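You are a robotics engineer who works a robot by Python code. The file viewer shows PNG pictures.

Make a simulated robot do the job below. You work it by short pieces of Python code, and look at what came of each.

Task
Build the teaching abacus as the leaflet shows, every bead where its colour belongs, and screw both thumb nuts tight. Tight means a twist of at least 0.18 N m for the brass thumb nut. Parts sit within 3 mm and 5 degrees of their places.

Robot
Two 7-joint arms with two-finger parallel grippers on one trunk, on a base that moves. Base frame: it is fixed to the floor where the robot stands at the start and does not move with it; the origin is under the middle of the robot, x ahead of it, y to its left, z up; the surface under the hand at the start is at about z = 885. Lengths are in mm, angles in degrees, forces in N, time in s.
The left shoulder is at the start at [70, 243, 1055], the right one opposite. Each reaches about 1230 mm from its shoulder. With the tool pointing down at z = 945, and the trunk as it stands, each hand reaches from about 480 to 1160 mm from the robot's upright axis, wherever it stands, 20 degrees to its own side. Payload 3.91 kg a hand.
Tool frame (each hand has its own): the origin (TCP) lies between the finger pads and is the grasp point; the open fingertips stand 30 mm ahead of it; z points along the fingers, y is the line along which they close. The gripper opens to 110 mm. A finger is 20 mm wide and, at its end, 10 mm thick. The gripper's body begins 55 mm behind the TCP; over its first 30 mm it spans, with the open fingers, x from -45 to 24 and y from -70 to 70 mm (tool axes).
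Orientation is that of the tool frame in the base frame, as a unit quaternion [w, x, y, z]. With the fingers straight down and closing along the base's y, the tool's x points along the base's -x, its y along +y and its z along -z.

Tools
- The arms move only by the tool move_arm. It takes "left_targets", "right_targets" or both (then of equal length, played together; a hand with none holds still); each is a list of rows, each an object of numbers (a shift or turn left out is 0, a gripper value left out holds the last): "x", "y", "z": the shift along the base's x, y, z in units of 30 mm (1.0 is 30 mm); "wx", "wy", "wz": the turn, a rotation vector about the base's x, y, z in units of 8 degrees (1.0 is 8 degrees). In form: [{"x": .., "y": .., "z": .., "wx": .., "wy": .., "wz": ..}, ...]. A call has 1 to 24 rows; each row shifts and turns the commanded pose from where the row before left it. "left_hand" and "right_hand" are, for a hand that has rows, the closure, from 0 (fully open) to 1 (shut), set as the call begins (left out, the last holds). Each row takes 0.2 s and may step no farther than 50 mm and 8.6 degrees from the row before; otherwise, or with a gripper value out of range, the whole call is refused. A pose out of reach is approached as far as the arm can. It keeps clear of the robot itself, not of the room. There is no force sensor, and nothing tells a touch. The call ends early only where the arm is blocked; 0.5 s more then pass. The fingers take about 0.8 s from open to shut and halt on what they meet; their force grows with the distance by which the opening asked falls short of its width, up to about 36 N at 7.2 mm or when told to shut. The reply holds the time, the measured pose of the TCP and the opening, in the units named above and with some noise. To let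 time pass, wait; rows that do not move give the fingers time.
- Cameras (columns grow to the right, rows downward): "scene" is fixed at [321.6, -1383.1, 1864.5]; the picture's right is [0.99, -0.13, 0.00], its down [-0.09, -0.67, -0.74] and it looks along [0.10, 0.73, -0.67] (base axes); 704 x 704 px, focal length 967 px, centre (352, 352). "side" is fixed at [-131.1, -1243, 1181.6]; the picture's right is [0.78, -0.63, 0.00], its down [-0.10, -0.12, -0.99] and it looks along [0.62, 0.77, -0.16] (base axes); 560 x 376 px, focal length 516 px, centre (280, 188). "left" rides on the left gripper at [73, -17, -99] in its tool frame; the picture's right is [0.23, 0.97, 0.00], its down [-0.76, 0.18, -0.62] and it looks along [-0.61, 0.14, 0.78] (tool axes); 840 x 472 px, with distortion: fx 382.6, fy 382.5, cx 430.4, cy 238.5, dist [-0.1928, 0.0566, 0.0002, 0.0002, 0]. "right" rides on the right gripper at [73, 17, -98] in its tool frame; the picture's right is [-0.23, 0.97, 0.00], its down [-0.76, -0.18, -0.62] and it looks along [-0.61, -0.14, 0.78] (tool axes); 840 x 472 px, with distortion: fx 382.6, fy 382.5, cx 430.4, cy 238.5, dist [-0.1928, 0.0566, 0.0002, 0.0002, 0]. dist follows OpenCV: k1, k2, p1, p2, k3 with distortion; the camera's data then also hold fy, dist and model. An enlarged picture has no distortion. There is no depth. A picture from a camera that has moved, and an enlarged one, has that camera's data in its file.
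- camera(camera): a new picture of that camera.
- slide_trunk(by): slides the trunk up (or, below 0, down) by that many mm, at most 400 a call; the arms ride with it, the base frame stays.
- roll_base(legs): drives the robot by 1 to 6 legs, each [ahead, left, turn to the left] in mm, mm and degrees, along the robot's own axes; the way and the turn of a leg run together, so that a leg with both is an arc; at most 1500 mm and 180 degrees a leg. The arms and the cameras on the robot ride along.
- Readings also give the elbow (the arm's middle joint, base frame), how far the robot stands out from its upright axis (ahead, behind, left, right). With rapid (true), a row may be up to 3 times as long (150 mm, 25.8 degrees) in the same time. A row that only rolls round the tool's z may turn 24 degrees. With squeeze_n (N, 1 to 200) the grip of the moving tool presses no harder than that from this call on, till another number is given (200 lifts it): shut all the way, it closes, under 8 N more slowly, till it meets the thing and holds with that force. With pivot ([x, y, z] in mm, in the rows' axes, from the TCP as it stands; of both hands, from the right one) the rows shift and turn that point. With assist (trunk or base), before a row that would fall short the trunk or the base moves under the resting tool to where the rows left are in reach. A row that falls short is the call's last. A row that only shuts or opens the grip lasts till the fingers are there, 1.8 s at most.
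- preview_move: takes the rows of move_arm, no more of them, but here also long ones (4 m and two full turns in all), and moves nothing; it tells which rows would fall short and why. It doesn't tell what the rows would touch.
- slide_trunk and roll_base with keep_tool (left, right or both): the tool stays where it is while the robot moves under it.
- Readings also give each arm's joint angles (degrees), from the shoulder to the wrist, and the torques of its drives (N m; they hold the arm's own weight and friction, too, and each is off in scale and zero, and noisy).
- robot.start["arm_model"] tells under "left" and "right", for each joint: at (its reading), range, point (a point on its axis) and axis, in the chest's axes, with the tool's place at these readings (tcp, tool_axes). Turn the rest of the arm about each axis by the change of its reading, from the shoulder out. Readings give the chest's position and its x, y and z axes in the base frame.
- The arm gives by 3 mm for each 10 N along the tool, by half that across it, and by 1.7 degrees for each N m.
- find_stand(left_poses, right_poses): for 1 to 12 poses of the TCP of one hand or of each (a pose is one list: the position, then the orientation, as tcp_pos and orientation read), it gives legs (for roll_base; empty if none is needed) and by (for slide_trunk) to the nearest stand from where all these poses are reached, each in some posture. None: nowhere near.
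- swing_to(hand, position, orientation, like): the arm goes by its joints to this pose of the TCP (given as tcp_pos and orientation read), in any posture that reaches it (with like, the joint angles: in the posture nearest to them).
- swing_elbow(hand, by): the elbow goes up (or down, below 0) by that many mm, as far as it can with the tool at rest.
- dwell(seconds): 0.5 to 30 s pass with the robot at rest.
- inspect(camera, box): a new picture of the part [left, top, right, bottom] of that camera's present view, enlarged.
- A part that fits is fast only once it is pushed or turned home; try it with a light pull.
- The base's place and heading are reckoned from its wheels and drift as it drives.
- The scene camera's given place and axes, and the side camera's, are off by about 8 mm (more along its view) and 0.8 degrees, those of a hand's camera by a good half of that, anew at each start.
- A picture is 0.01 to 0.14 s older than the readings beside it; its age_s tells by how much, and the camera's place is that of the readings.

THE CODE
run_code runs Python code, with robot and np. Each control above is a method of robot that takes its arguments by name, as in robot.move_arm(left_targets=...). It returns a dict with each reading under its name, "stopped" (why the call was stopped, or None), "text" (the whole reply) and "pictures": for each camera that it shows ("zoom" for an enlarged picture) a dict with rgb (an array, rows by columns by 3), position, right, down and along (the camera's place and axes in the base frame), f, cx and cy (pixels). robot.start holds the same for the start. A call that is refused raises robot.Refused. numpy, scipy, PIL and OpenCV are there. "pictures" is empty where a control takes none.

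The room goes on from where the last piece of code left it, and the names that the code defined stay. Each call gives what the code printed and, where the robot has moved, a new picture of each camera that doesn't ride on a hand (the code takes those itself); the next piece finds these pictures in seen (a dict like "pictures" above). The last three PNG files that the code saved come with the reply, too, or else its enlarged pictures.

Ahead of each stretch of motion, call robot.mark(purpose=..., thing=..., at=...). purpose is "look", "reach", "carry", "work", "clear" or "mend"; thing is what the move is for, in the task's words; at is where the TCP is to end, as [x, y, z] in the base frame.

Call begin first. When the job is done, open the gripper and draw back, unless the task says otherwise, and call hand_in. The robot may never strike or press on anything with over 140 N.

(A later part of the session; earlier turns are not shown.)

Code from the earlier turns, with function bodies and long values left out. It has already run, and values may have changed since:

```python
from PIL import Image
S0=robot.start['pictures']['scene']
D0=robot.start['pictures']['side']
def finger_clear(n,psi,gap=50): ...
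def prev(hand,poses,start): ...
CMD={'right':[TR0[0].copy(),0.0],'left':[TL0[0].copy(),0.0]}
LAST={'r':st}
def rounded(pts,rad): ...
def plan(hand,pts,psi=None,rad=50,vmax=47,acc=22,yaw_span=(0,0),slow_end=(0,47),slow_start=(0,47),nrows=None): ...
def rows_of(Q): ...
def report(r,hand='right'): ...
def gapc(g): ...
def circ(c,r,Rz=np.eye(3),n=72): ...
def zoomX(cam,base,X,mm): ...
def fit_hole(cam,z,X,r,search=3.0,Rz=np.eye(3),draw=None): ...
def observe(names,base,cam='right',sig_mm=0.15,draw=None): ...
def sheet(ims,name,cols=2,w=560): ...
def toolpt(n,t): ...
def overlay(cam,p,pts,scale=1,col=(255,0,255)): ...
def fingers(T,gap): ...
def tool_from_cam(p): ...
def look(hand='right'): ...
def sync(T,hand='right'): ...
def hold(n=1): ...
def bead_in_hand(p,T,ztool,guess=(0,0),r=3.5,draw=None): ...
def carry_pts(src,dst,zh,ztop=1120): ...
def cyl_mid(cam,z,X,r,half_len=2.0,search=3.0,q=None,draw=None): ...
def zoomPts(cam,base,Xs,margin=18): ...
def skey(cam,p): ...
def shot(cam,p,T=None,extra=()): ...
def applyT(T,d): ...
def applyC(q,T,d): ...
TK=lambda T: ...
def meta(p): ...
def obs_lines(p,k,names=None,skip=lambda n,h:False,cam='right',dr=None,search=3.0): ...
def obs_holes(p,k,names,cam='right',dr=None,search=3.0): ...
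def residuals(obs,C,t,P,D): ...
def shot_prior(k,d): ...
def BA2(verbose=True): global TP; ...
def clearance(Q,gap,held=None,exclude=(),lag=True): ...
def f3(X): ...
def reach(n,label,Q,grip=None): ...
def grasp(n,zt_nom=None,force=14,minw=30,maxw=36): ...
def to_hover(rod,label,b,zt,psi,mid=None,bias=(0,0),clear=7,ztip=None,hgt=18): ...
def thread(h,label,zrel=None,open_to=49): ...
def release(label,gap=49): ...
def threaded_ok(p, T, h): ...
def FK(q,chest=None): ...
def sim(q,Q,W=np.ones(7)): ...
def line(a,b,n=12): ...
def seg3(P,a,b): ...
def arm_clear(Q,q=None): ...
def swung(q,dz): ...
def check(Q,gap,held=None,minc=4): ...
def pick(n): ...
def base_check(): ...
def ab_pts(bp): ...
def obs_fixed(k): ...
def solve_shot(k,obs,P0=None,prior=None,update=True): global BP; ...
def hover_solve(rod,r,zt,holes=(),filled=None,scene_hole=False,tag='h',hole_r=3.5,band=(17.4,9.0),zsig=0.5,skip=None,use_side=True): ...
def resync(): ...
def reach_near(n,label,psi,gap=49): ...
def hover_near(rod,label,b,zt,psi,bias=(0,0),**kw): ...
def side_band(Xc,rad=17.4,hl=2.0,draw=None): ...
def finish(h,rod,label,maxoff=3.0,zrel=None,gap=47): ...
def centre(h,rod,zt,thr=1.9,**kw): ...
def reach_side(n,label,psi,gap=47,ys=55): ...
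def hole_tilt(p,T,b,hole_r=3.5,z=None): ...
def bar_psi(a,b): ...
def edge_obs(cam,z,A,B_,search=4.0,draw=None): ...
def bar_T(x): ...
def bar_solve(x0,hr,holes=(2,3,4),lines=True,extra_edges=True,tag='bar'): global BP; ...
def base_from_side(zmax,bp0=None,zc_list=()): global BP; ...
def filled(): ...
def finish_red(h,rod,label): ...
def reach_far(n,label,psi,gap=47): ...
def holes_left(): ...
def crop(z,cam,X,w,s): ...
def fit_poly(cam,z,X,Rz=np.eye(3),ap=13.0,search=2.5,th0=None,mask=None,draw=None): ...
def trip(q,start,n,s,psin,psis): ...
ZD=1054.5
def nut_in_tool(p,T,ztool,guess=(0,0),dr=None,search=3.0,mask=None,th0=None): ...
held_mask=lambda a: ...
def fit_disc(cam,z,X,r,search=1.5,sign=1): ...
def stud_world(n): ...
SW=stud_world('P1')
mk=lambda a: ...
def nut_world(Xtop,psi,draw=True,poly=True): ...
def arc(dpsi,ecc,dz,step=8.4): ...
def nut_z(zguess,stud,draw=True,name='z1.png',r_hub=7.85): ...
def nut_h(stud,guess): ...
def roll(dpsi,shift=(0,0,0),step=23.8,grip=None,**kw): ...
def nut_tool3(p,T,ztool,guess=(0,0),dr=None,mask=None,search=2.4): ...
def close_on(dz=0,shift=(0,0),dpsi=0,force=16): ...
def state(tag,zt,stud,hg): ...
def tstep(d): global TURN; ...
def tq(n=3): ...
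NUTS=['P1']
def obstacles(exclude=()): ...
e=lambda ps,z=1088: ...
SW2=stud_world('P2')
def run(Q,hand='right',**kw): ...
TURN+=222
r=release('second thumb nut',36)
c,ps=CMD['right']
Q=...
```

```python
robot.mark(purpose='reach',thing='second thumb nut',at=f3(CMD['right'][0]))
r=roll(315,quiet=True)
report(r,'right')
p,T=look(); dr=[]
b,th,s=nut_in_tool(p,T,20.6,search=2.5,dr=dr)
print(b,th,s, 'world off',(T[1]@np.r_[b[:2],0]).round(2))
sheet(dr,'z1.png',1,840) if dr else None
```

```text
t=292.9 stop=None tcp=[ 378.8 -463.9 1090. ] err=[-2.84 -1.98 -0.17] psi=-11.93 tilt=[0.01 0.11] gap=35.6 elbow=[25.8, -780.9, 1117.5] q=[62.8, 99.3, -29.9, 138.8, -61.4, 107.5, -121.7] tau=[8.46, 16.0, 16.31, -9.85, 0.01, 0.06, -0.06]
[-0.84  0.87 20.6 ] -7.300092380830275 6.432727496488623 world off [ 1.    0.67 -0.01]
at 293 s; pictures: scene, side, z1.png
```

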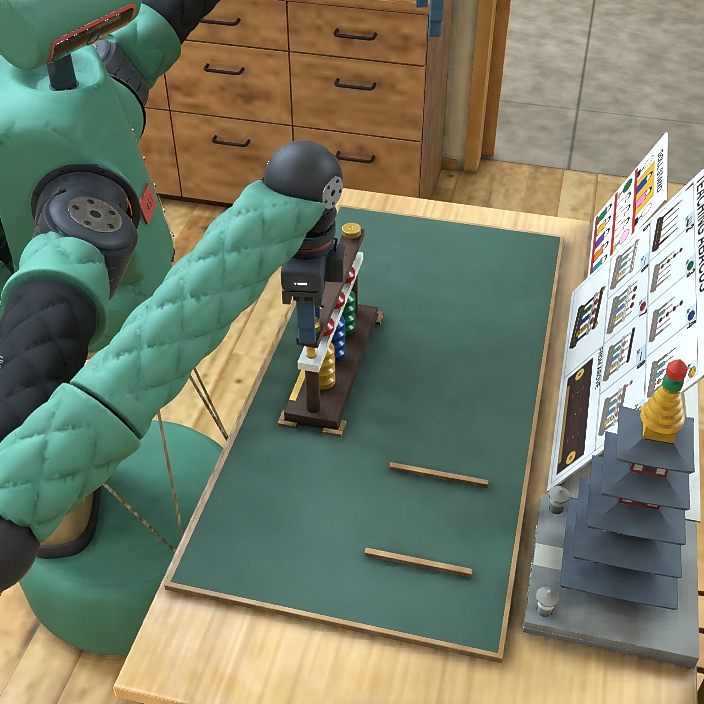

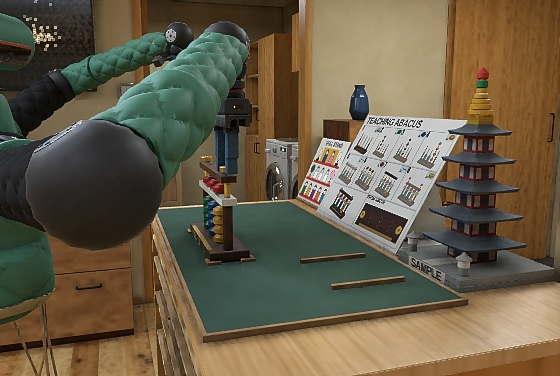

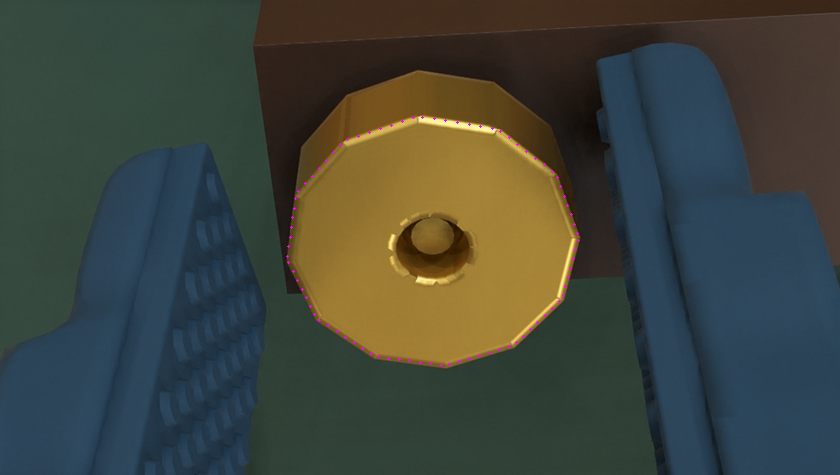

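```python
r=close_on(0,(0.8,0.5),0,16); report(r,'right')
p,T=look(); b,th,s=nut_in_tool(p,T,20.3,search=1.8,mask=mk); print('closed',b,th,r['right_finger_gap'])
assert 23.5<r['right_finger_gap']<25.6
robot.mark(purpose='work',thing='second thumb nut',at=f3(CMD['right'][0]+[0,0,-1]))
r=roll(-315,shift=(-0.3,-0.5,-1.0),quiet=True); TURN+=315
report(r,'right')
b,th=state('s2',20.4,SW2,2.4)
nut_z(ZD+10,SW2);
```

```text
t=295.1 stop=None tcp=[ 379.9 -463.9 1090.9] err=[-2.54 -2.48  0.73] psi=-12.06 tilt=[-0.19  0.37] gap=24.4 elbow=[25.5, -779.1, 1113.0] q=[62.7, 98.9, -29.7, 138.5, -61.2, 107.8, -121.4] tau=[8.49, 16.51, 15.41, -9.37, -0.02, -0.1, -0.09]
closed [ 0.76  0.2  20.3 ] -11.807128890228242 24.4
t=298.3 stop=None tcp=[ 379.4 -462.5 1087.9] err=[-2.74 -0.58 -1.27] psi=32.63 tilt=[ 0.03 -0.11] gap=24.4 elbow=[-82.6, -561.4, 1465.6] q=[24.8, 145.2, -20.1, 138.7, -44.1, 65.1, 162.9] tau=[1.21, 20.16, 12.89, -14.07, 0.87, -0.32, -0.12]
s2 turn 537 gap 24.4 nut in tool [ 0.28  0.08 20.4 ] -11.8 height [1.89, 2.37, 2.23, 2.34] tau567 [0.87, -0.32, -0.12] j7 162.9
at 298 s; pictures: scene, side, z1.png
```

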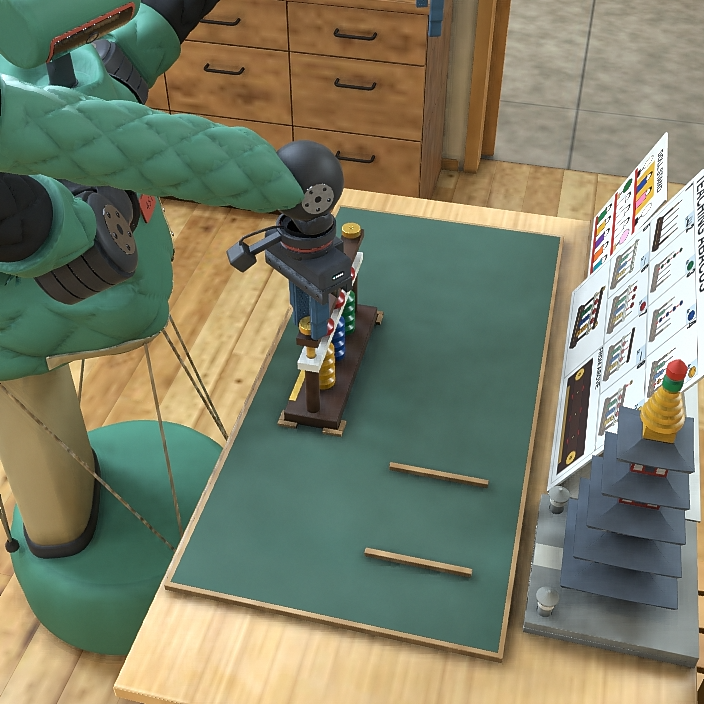

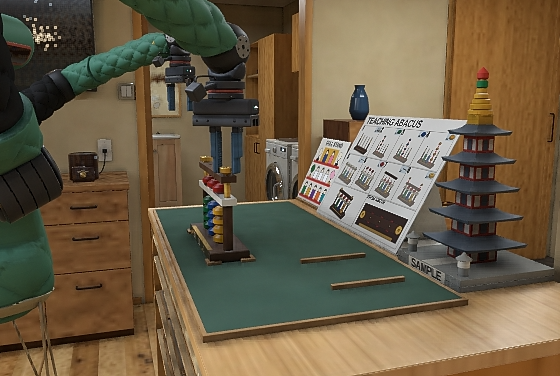

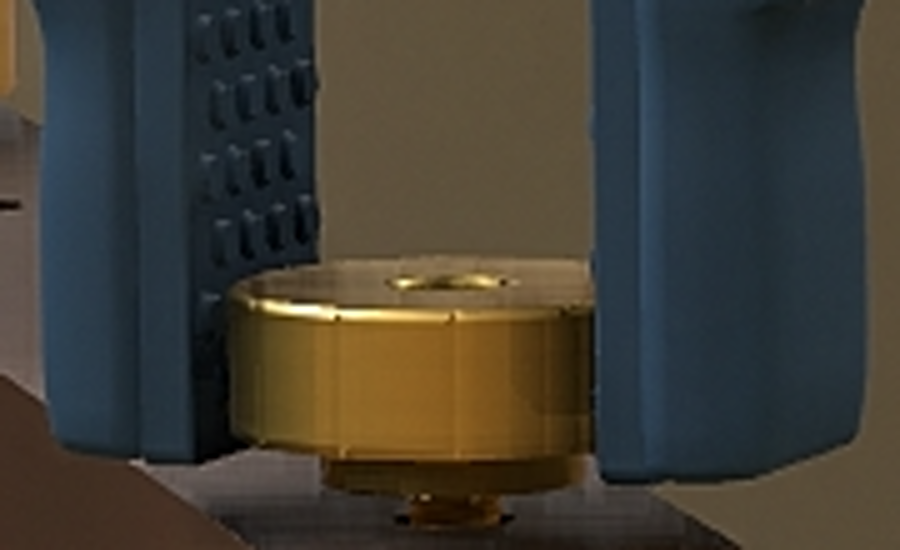

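```python
def cycle(back=315,force=16,dz_back=0.4,dz=-0.9,zt=20.4,stroke=True):
    global TURN
    release('second thumb nut',36)
    robot.mark(purpose='reach',thing='second thumb nut',at=f3(CMD['right'][0]+[0.3,0.5,dz_back]))
    r=roll(back,shift=(0.3,0.5,dz_back),quiet=True); report(r,'right')
    p,T=look(); b,th,s=nut_in_tool(p,T,zt,search=2.5); w=(T[1]@np.r_[b[:2],0])[:2]
    print('open: nut',b,round(th,1),'world off',w.round(2))
    assert np.linalg.norm(w)<2.5
    sh=w*0.7 if np.linalg.norm(w)>0.9 else np.zeros(2)
    r=close_on(0,tuple(sh),0,force); report(r,'right')
    p,T=look(); b,th,s=nut_in_tool(p,T,zt,search=1.8,mask=mk); print('closed',b,round(th,1),r['right_finger_gap'])
    assert 22.5<r['right_finger_gap']<25.6
    if stroke:
        robot.mark(purpose='work',thing='second thumb nut',at=f3(CMD['right'][0]+[0,0,dz]))
        r=roll(-back,shift=(-0.3-sh[0]*0.5,-0.5-sh[1]*0.5,dz),quiet=True); TURN+=back; report(r,'right')
cycle()
b,th=state('s3',20.4,SW2,1.5)
nut_z(ZD+10,SW2);
```

```text
t=302.5 stop=None tcp=[ 380.2 -461.6 1089.6] err=[-2.24 -0.18  0.03] psi=-12.06 tilt=[-0.13 -0.1 ] gap=35.6 elbow=[28.9, -777.6, 1112.1] q=[63.0, 98.5, -30.0, 138.8, -61.6, 108.1, -121.2] tau=[10.41, 16.85, 16.24, -10.13, 0.1, 0.34, -0.01]
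open: nut [ 1.01 -0.74 20.4 ] 7.1 world off [-1.14 -0.52]
t=304.8 stop=None tcp=[ 380.  -462.4 1089.3] err=[-1.64 -0.62 -0.27] psi=-11.93 tilt=[0.01 0.11] gap=24.6 elbow=[24.1, -780.3, 1114.3] q=[63.1, 99.1, -30.2, 138.9, -61.6, 107.6, -121.6] tau=[10.14, 16.36, 17.29, -9.94, 0.24, -0.27, -0.1]
closed [-0.5   0.03 20.4 ] 6.3 24.6
t=308.8 stop=None tcp=[ 378.  -462.  1087.7] err=[-3.74  0.1  -0.97] psi=32.88 tilt=[0.11 0.03] gap=24.6 elbow=[-85.8, -581.0, 1451.2] q=[26.1, 142.8, -19.7, 139.0, -45.7, 66.8, 164.9] tau=[3.79, 24.0, 13.73, -17.16, -0.2, 0.55, -0.04]
s3 turn 852 gap 24.6 nut in tool [ 0.08  0.03 20.4 ] 6.1 height [1.1, 1.75, 1.76, 1.9] tau567 [-0.2, 0.55, -0.04] j7 164.9
at 309 s; pictures: scene, side, z1.png
```

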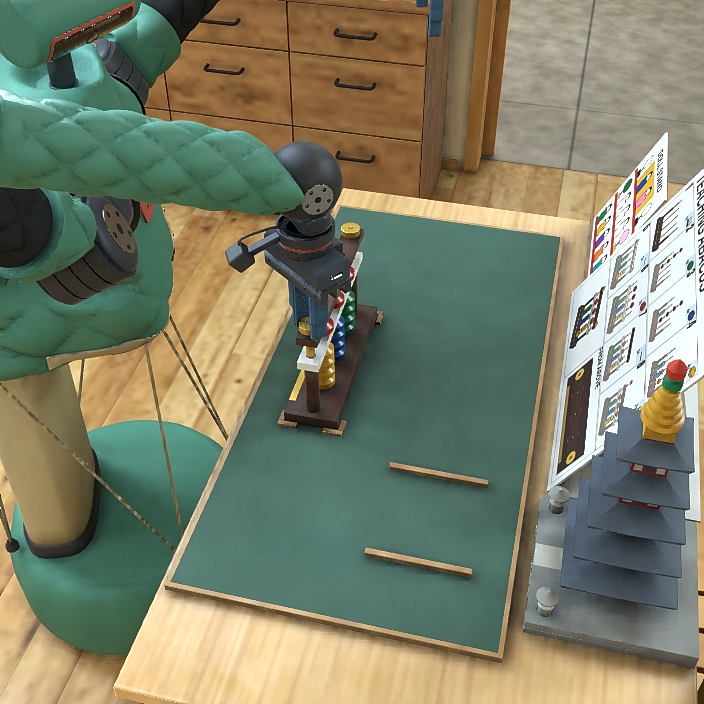

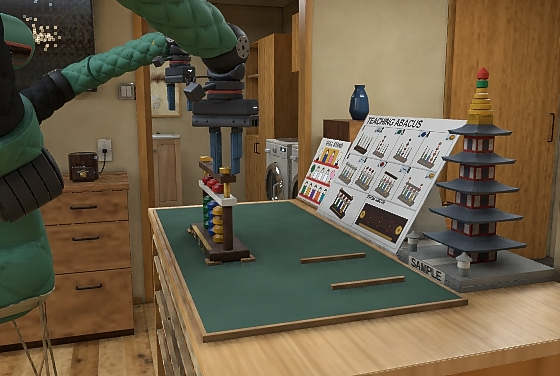

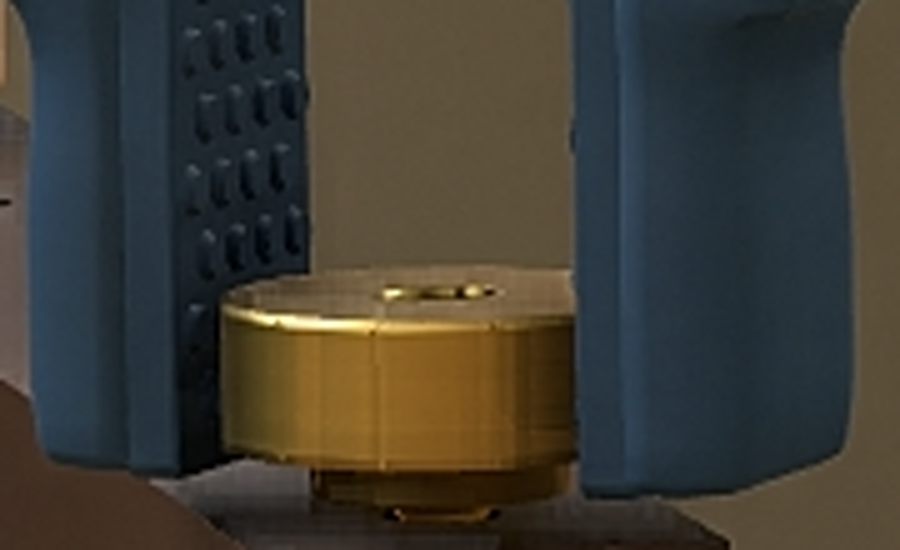

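```python
cycle(dz_back=0.5,dz=-0.9,zt=20.5)
b,th=state('s4',20.5,SW2,0.8)
nut_z(ZD+10,SW2);
print(CMD['right'])
```

```text
t=313.7 stop=None tcp=[ 379.7 -462.4 1089.4] err=[-2.34 -0.8   0.23] psi=-12.17 tilt=[-0.09  0.24] gap=35.7 elbow=[28.8, -780.1, 1111.4] q=[63.7, 98.8, -30.8, 138.7, -61.4, 107.7, -121.3] tau=[8.94, 15.67, 16.36, -9.62, 0.23, 0.05, 0.09]
open: nut [ 0.65 -0.99 20.5 ] -9.8 world off [-0.85 -0.83]
t=315.4 stop=None tcp=[ 379.9 -463.6 1088.6] err=[-1.55 -1.41 -0.57] psi=-12.06 tilt=[-0.1   0.13] gap=24.4 elbow=[25.4, -778.1, 1113.6] q=[63.7, 99.1, -30.9, 138.9, -61.6, 107.6, -121.6] tau=[7.95, 14.9, 15.53, -9.61, 0.03, -0.48, -0.03]
closed [-0.41  0.06 20.5 ] -11.8 24.4
t=318.7 stop=None tcp=[ 380.  -460.8 1088.5] err=[-1.44  1.59  0.23] psi=32.52 tilt=[-0.25  0.05] gap=24.4 elbow=[-83.8, -589.5, 1444.5] q=[26.4, 141.6, -19.4, 139.0, -46.6, 67.8, 166.3] tau=[2.61, 22.83, 13.86, -16.59, 0.03, 0.37, -0.18]
s4 turn 1167 gap 24.4 nut in tool [-0.15  0.12 20.5 ] -11.8 height [0.77, 1.35, 0.46, 1.26] tau567 [0.03, 0.37, -0.18] j7 166.3
[array([ 381.44, -462.39, 1088.27]), -327.0]
at 319 s; pictures: scene, side, z1.png
```

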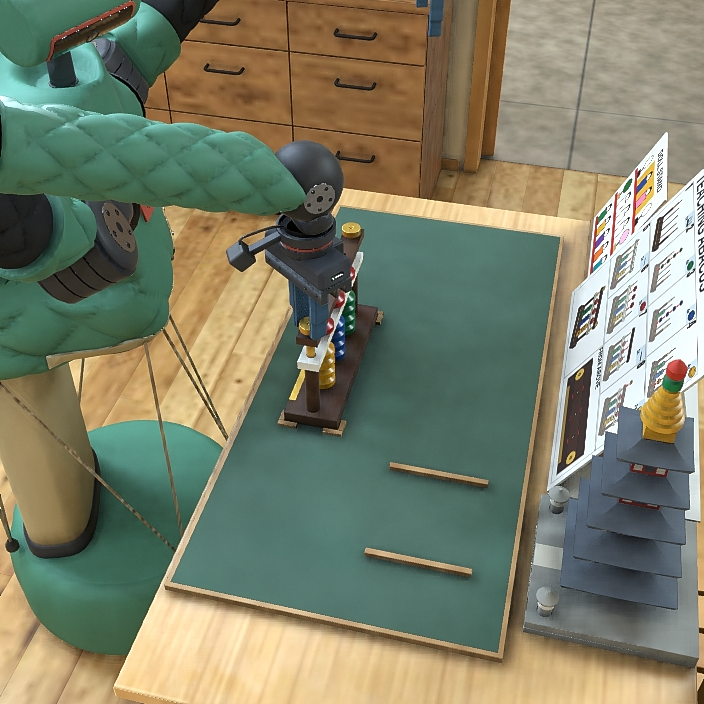

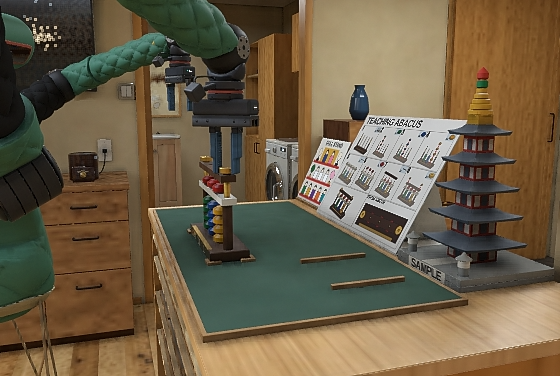

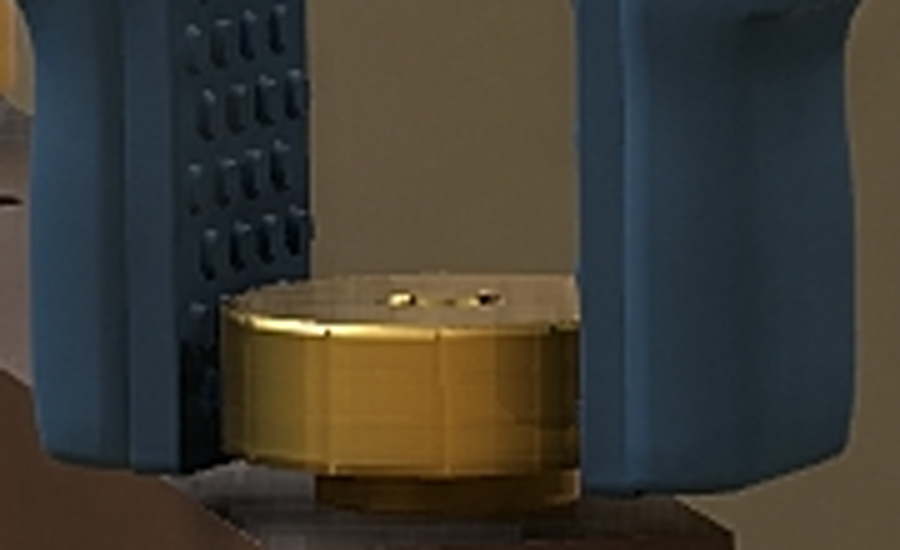

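```python
r=release('second thumb nut',36); report(r,'right')
b,th=state('open',20.5,SW2,0.8)
print(nut_h(SW2,0.8), 'nut1', nut_h(SW,0.0))
nut_z(ZD+10,SW2);
```

```text
t=319.5 stop=None tcp=[ 379.2 -461.7 1088.7] err=[-2.24  0.69  0.43] psi=32.77 tilt=[-0.14  0.08] gap=35.5 elbow=[-80.8, -589.4, 1446.3] q=[26.5, 141.5, -19.4, 138.9, -46.5, 67.9, 165.9] tau=[1.87, 22.33, 13.19, -15.27, 0.07, 0.14, -0.18]
open turn 1167 gap 35.5 nut in tool [ 0.34 -0.37 20.5 ] -7.6 height [0.53, 0.55, 0.79, 0.52] tau567 [0.07, 0.14, -0.18] j7 165.9
[0.53, 0.55, 0.79, 0.54] nut1 [-0.49, -0.08, -0.39, -0.58]
at 319 s; pictures: scene, side, z1.png
```

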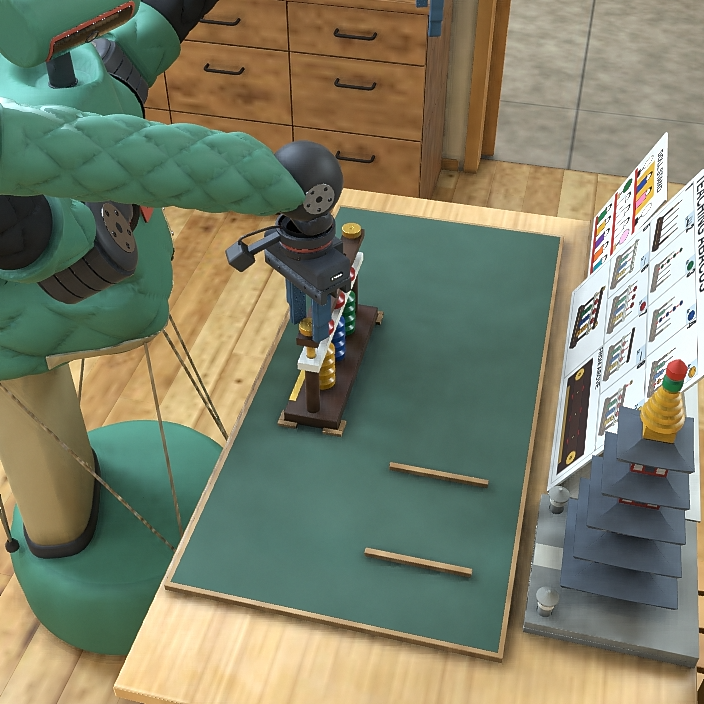

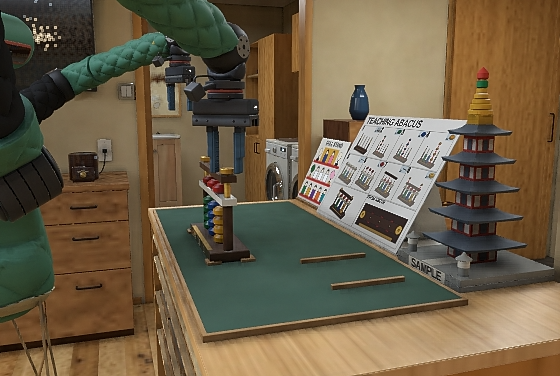

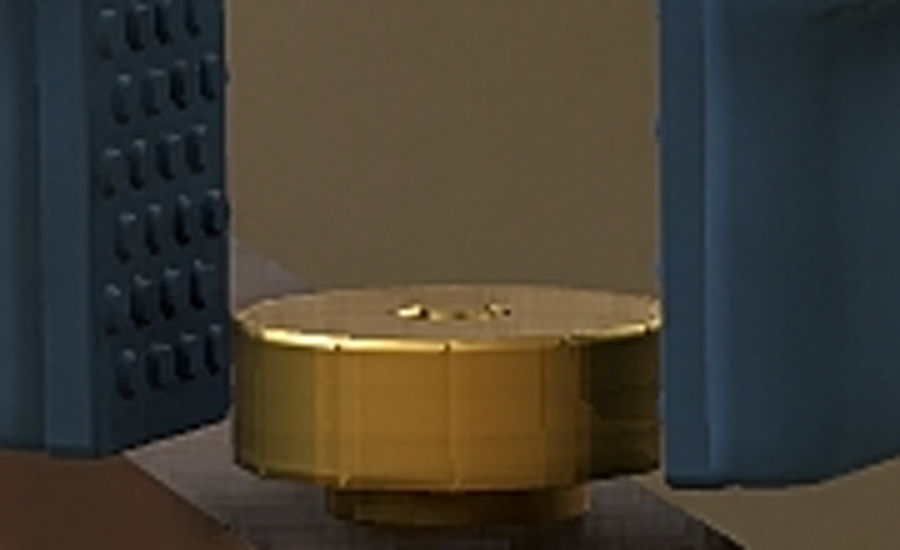

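```python
robot.mark(purpose='reach',thing='second thumb nut',at=f3(CMD['right'][0]+[-0.2,-0.1,-0.5]))
r=roll(315,shift=(-0.2,-0.1,-0.5),quiet=True); report(r,'right')
p,T=look(); b,th,s=nut_in_tool(p,T,20.5,search=2.5); w=(T[1]@np.r_[b[:2],0])[:2]
print('open: nut',b,round(th,1),'world off',w.round(2))
assert np.linalg.norm(w)<2.5
sh=w*0.7 if np.linalg.norm(w)>0.9 else np.zeros(2)
r=close_on(0,tuple(sh),0,200); report(r,'right')
p,T=look(); b,th,s=nut_in_tool(p,T,20.5,search=1.8,mask=mk); print('closed',b,round(th,1),r['right_finger_gap'])
nut_z(ZD+10,SW2);
```

```text
t=322.9 stop=None tcp=[ 378.5 -463.5 1088.8] err=[-2.74 -1.01  1.03] psi=-12.17 tilt=[-0.2   0.25] gap=35.5 elbow=[22.9, -779.8, 1113.1] q=[65.0, 99.2, -32.3, 138.9, -61.6, 107.7, -121.7] tau=[9.0, 14.33, 15.98, -9.64, 0.18, -0.15, -0.02]
open: nut [ 0.02  1.08 20.5 ] 7.2 world off [0.21 1.06]
t=324.4 stop=None tcp=[ 379.2 -462.9 1087.4] err=[-2.19 -1.15 -0.37] psi=-12.17 tilt=[0.14 0.22] gap=23.8 elbow=[22.9, -779.8, 1113.1] q=[65.0, 99.1, -32.3, 139.0, -61.8, 107.4, -121.6] tau=[8.32, 14.21, 15.67, -9.02, 0.23, -0.5, -0.07]
closed [-0.33  0.18 20.5 ] 11.8 23.8
at 324 s; pictures: scene, side, z1.png
```

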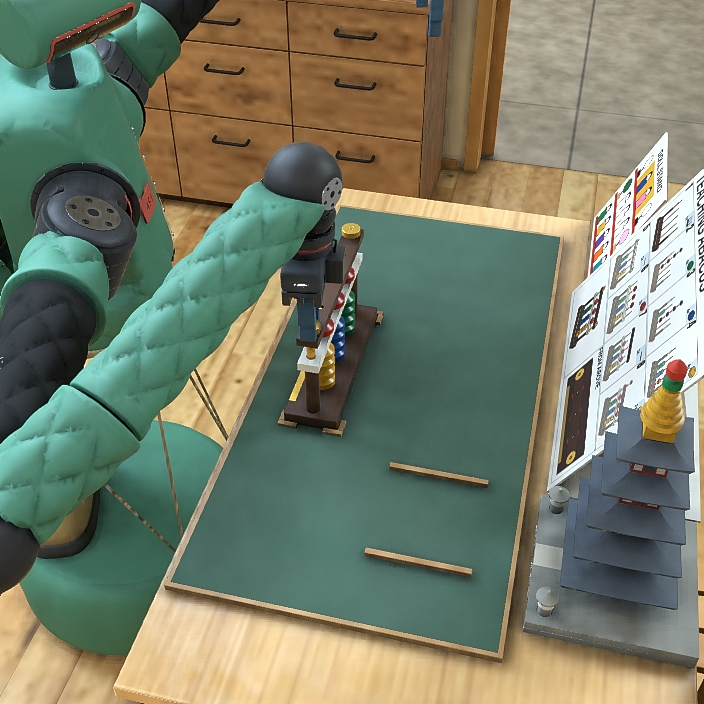

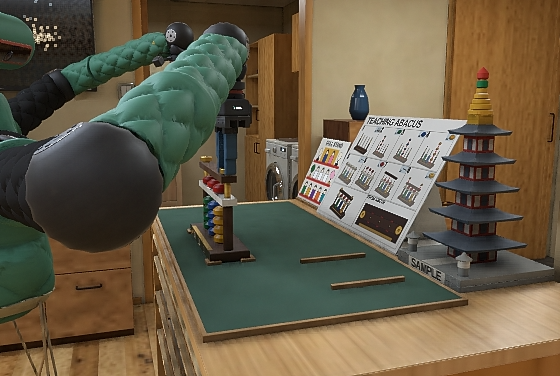

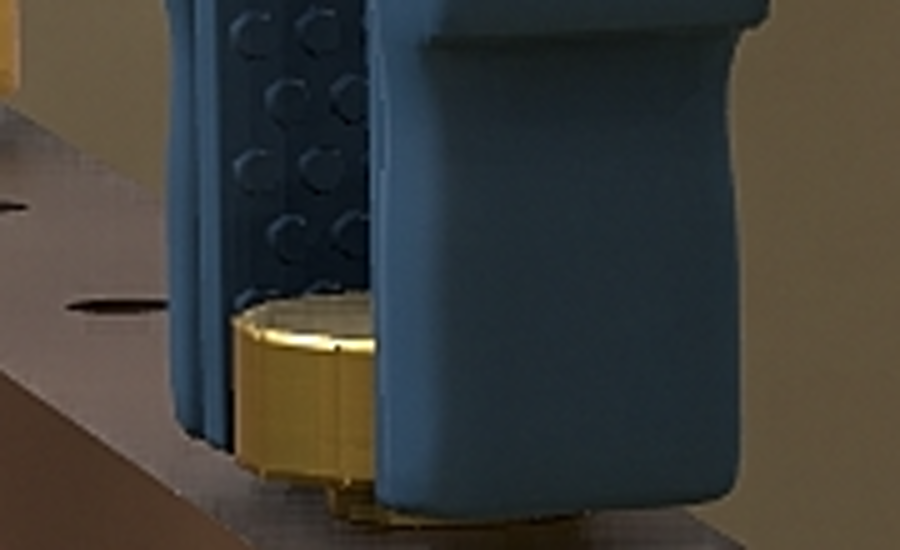

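```python
robot.mark(purpose='work',thing='second thumb nut',at=f3(CMD['right'][0]+[0,0,-0.8]))
r=roll(-200,shift=(0,-0.5,-0.8),quiet=True); TURN+=200; report(r,'right')
t7=r['right_joint torques'][6]
while t7<0.03 and TURN<1167+300:
    t7=tstep(15)
report(LAST['r'],'right')
print(nut_h(SW2,0.1))
nut_z(ZD+10,SW2);
```

```text
t=327.1 stop=None tcp=[ 379.6 -463.3 1087.6] err=[-1.79 -1.05  0.63] psi=147.59 tilt=[0.03 0.11] gap=23.8 elbow=[-34.0, -746.7, 1223.0] q=[42.4, 112.2, -17.2, 138.9, -59.0, 94.4, 71.1] tau=[4.56, 24.76, 15.12, -8.75, 0.82, -0.2, -0.15]
turn 1382 tau [1.18, -0.08, -0.02] gap 23.8 psi err -0.03 nut [-0.23  0.19 20.3 ] 11.8 j7 84.6
turn 1397 tau [0.89, 0.0, -0.18] gap 23.8 psi err -0.16 nut [-0.24  0.2  20.3 ] 11.8 j7 98.0
turn 1412 tau [1.44, -0.62, -0.06] gap 23.8 psi err -0.09 nut [-0.24  0.22 20.3 ] 11.8 j7 110.9
turn 1427 tau [0.17, -0.68, 0.0] gap 23.8 psi err 0.06 nut [-0.23  0.21 20.3 ] 11.8 j7 123.4
turn 1442 tau [0.69, 0.27, -0.05] gap 23.8 psi err 0.01 nut [-0.21  0.17 20.3 ] 11.8 j7 136.1
turn 1457 tau [0.22, -0.63, 0.15] gap 23.8 psi err 0.15 nut [-0.19  0.23 20.3 ] 11.8 j7 148.5
t=331.0 stop=None tcp=[ 378.9 -463.1 1087.5] err=[-2.49 -0.85  0.53] psi=58.15 tilt=[0. 0.] gap=23.8 elbow=[-78.2, -654.8, 1376.4] q=[31.1, 131.4, -17.5, 139.0, -52.3, 76.3, 148.5] tau=[1.03, 23.82, 14.42, -13.94, 0.22, -0.63, 0.15]
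[-0.13, -0.13, -0.26, -0.19]
at 331 s; pictures: scene, side, z1.png
```

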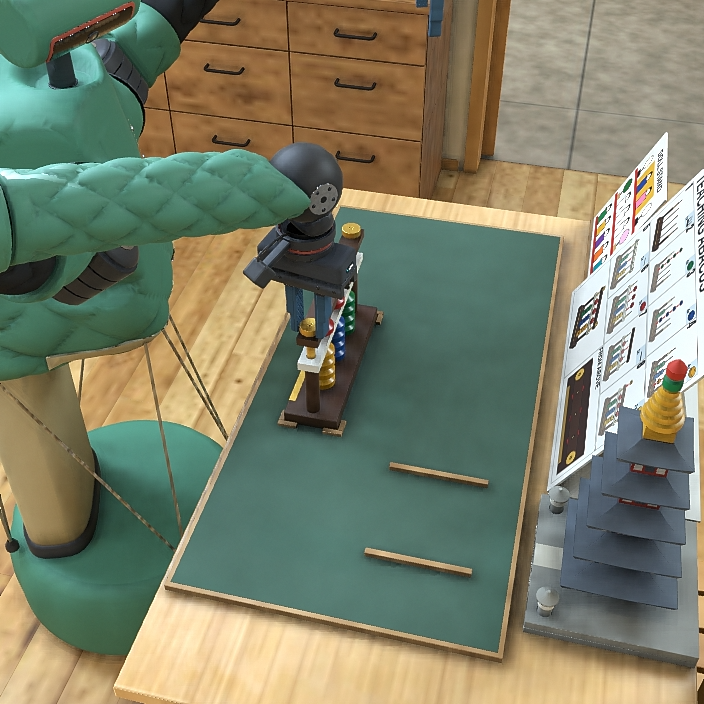

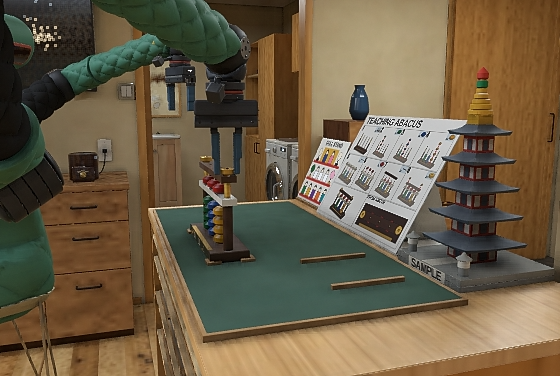

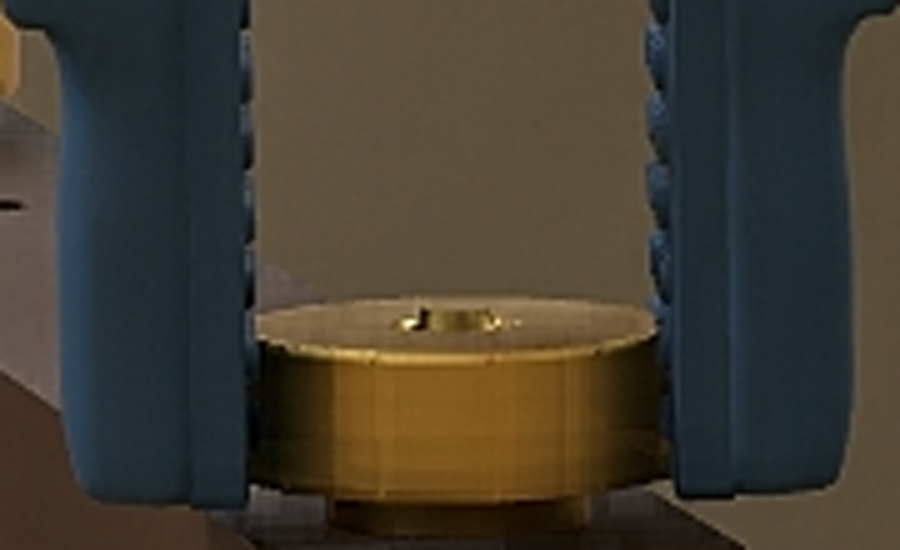

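```python
t7=tstep(8)
m=tq(2)
report(LAST['r'],'right')
```

```text
turn 1465 tau [1.09, 0.06, 0.41] gap 23.8 psi err 0.57 nut [-0.08  0.23 20.3 ] 12.2 j7 154.5
tau7 [0.2, 0.18] mean 0.19 gap 23.8
t=332.5 stop=None tcp=[ 378.9 -462.9 1087.5] err=[-2.49 -0.65  0.53] psi=50.31 tilt=[0. 0.] gap=23.8 elbow=[-82.8, -641.7, 1388.6] q=[30.0, 133.5, -17.8, 139.0, -51.3, 74.5, 154.8] tau=[-0.13, 23.7, 14.31, -13.62, 0.23, -0.51, 0.18]
at 333 s; pictures: scene, side, 1044_zoom.png
```

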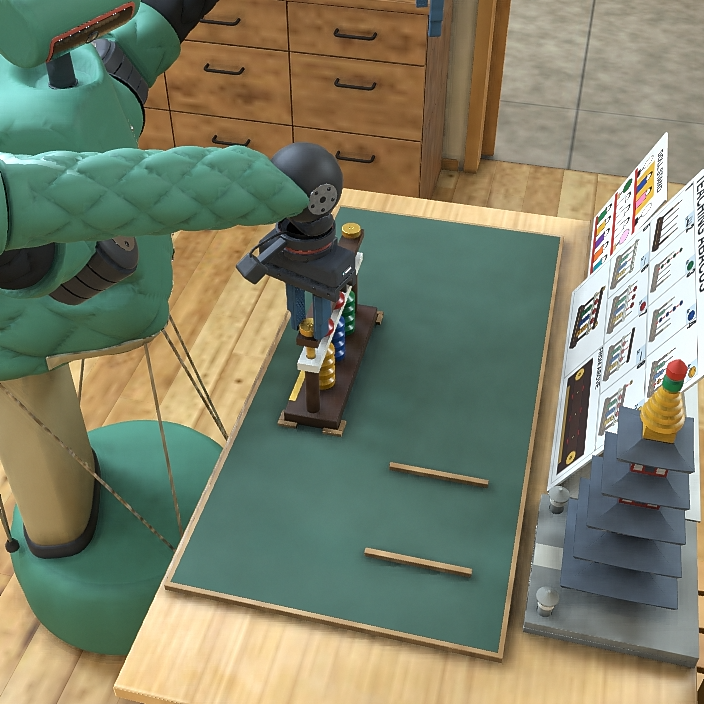

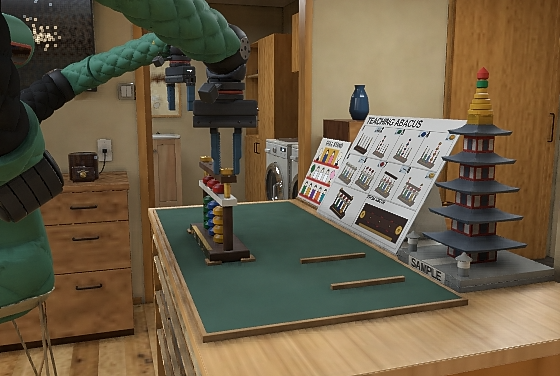

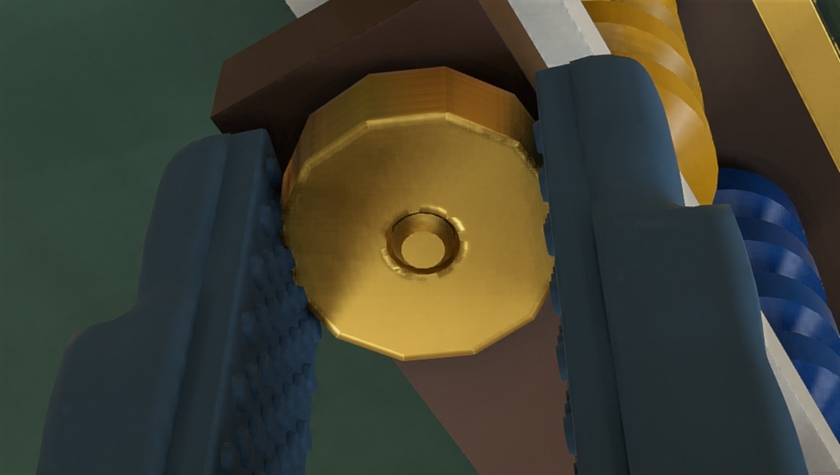

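```python
c,ps=CMD['right']
end=c+[0,-40,150]
Q=plan('right',[c+[0,0,60],end],ps,30) if False else None
zs_=[0,8,28,60,95,125,144,150]; ys_=[0,0,0,-3,-14,-28,-37,-40]
Q=np.array([np.r_[c+[0,y,z],ps] for y,z in zip(ys_,zs_)])
print(robot.preview_move(right_targets=rows_of(Q))['text'], arm_clear(Q))
NUTS0=list(NUTS)
print(clearance(Q,110), clearance(Q,45))
```

```text
every row is in reach ((155, 'fore2', [381.0, -462.0, 1087.0]), 'elbow min z', 1392, 'end', [-105.0, -617.0, 1406.0], [32.0, 136.0, -11.0, 124.0, -42.0, 89.0, 146.0])
(35.0, 'tip1', [381.0, -462.0, 1087.0, -310.0]) (6.6, 'tip1', [381.0, -462.0, 1087.0, -310.0])
at 333 s; pictures: scene, side
```

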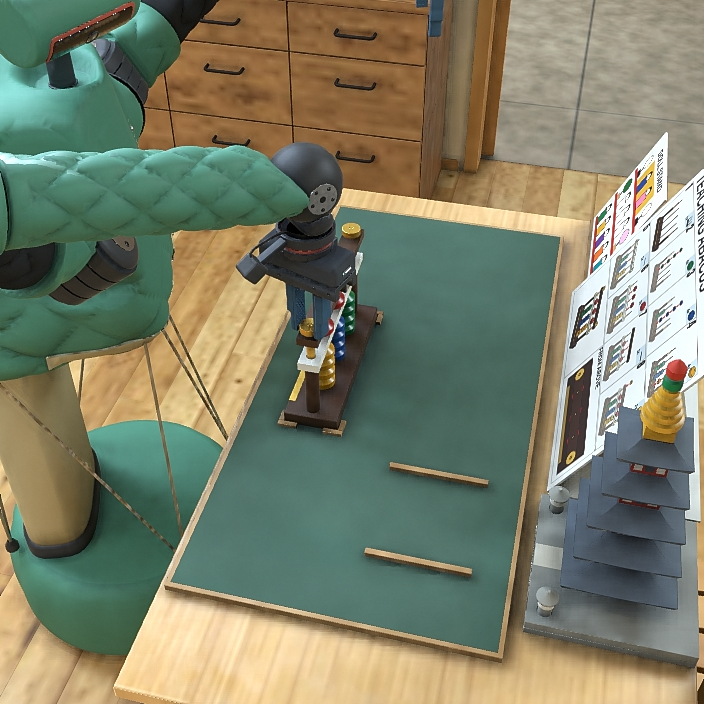

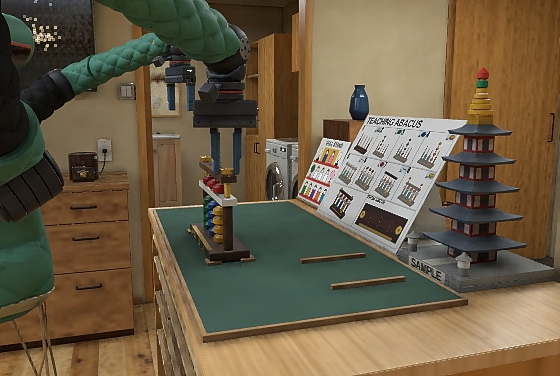

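```python
robot.mark(purpose='clear',thing='second thumb nut',at=f3(Q[-1,:3]))
r=run(hold(1),grip=gapc(44),quiet=True); print('gap',r['right_finger_gap'])
assert r['right_finger_gap']>36
r=run(Q,grip=0.0)
print('nut2',nut_h(SW2,0.0),'nut1',nut_h(SW,0.0))
mid=(np.array(SW)+np.array(SW2))/2; mid[2]=980
z1=zoomX('side',D0,mid,300); z2=zoomX('scene',S0,mid,330)
Image.fromarray(z1['rgb'].astype(np.uint8)).resize((1120,752),Image.BICUBIC).save('z1.png')
Image.fromarray(z2['rgb'].astype(np.uint8)).save('z2.png')
p=robot.camera(camera='right')['pictures']['right']; Image.fromarray(p['rgb'].astype(np.uint8)).save('z3.png')
```

```text
gap 44.1
t=335.7 stop=None tcp=[ 377.5 -500.8 1236.7] err=[-3.89  1.45 -0.27] psi=49.80 tilt=[-0.05  0.1 ] gap=110.0 elbow=[-109.7, -639.1, 1380.2] q=[34.4, 133.6, -9.4, 125.2, -43.0, 92.5, 149.2] tau=[-0.63, 24.09, 15.45, -16.12, 0.12, -0.01, -0.14]
nut2 [-0.25, -0.23, -0.34, -0.19] nut1 [0.69, -0.06, -0.37, -0.2]
at 336 s; pictures: scene, side, z1.png, z2.png, z3.png
```

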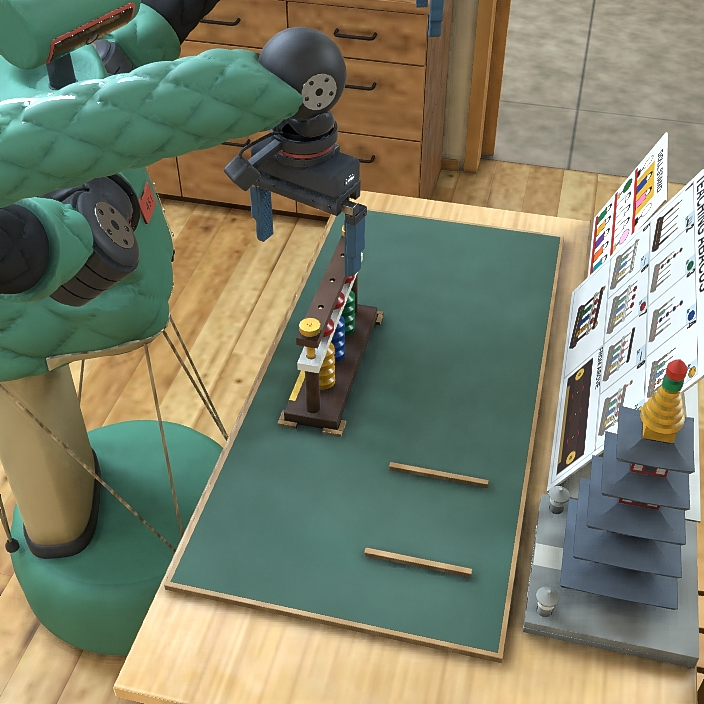

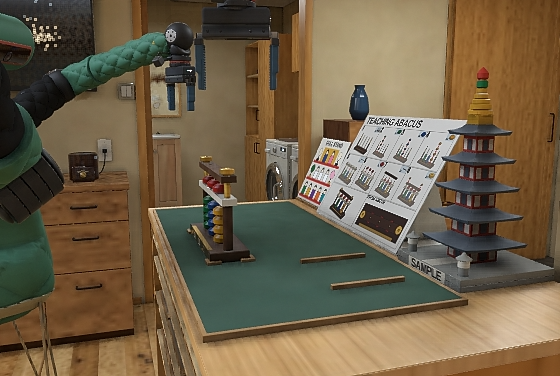

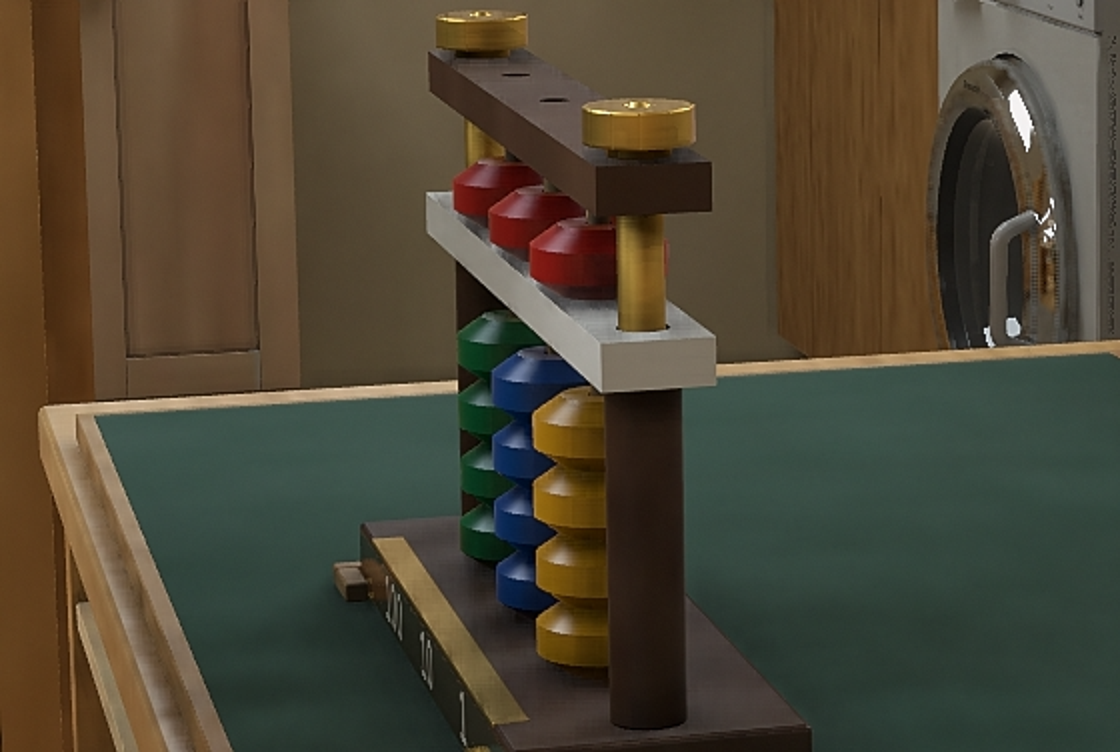

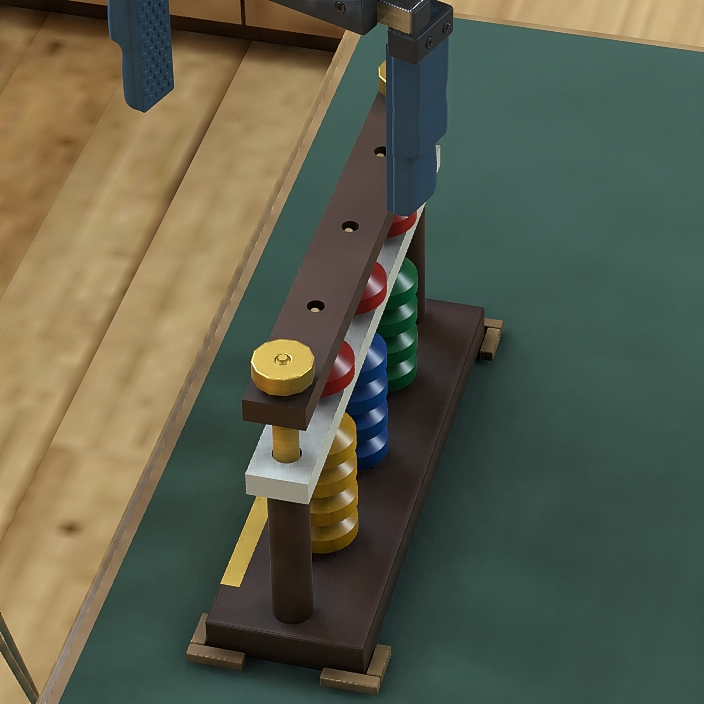

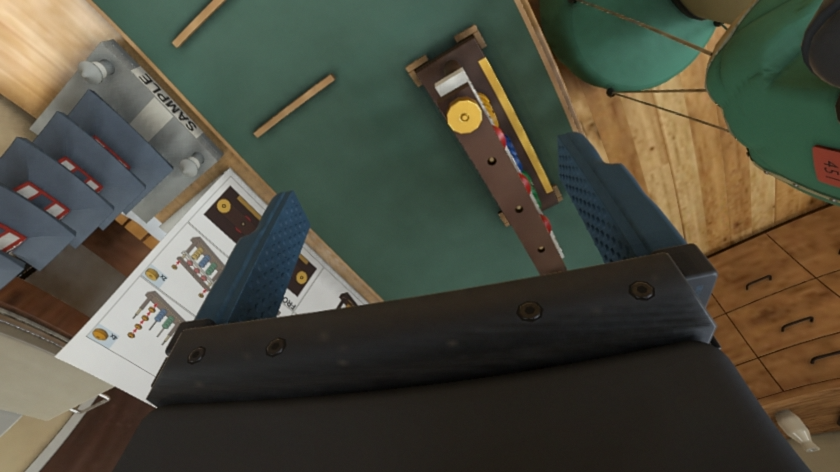

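```python
a=robot.inspect(camera='side',box=[290,110,470,255])['pictures']['zoom']
Image.fromarray(a['rgb'].astype(np.uint8)).resize((1120,int(1120*a['rgb'].shape[0]/a['rgb'].shape[1])),Image.BICUBIC).save('z1.png')
b=robot.inspect(camera='scene',box=[540,270,704,490])['pictures']['zoom']
Image.fromarray(b['rgb'].astype(np.uint8)).rotate(90,expand=True).save('z2.png')
p=robot.camera(camera='left')['pictures']['left']; Image.fromarray(p['rgb'].astype(np.uint8)).save('z3.png')
```

```text
at 336 s; pictures: z1.png, z2.png, z3.png
```

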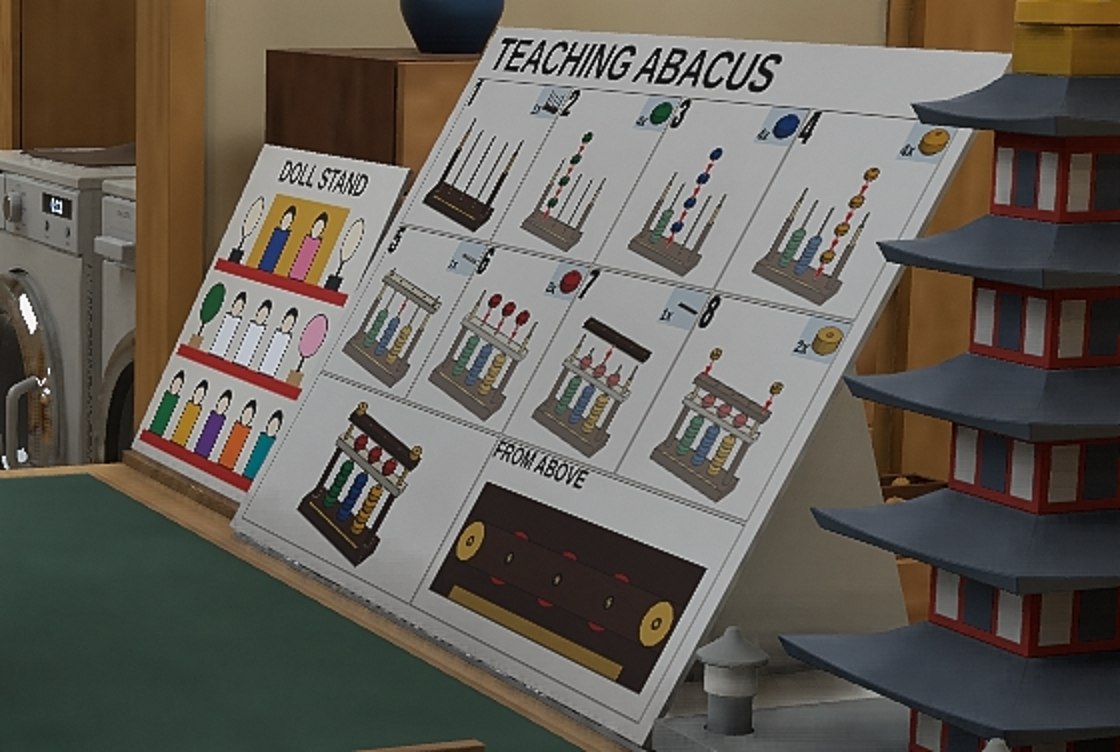

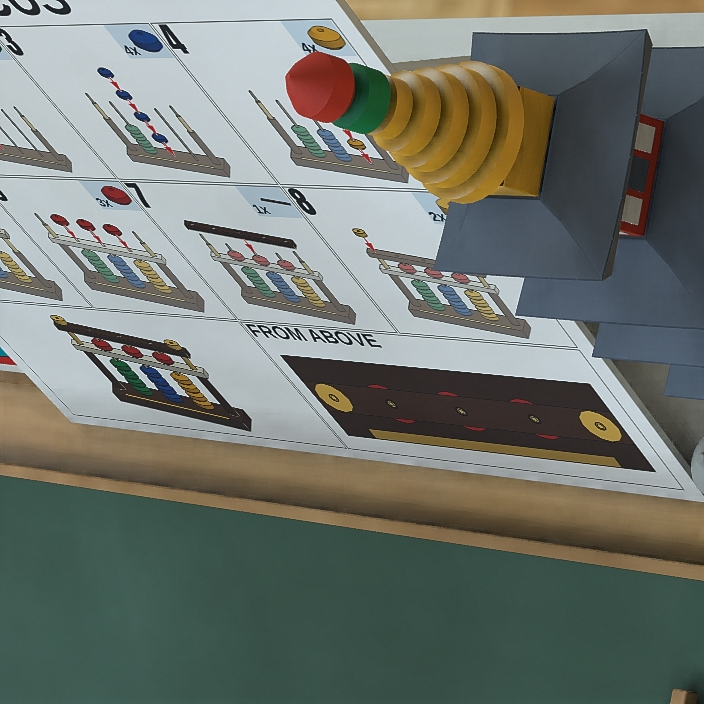

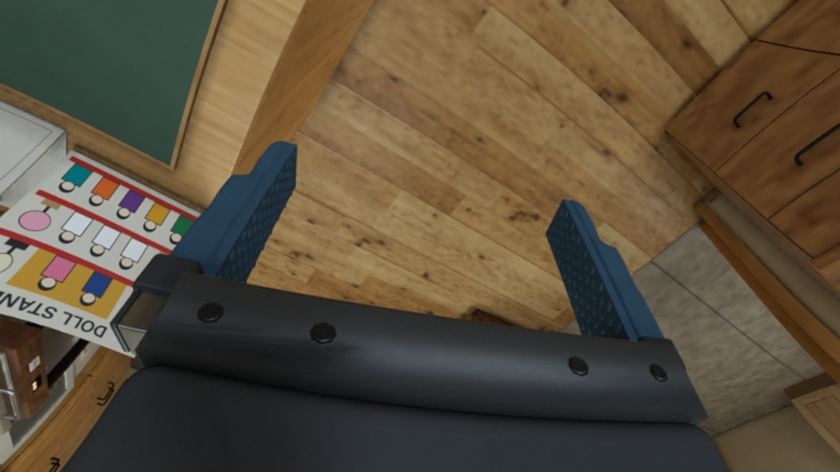

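Request:
hand_in()

```text
Handed in.
```

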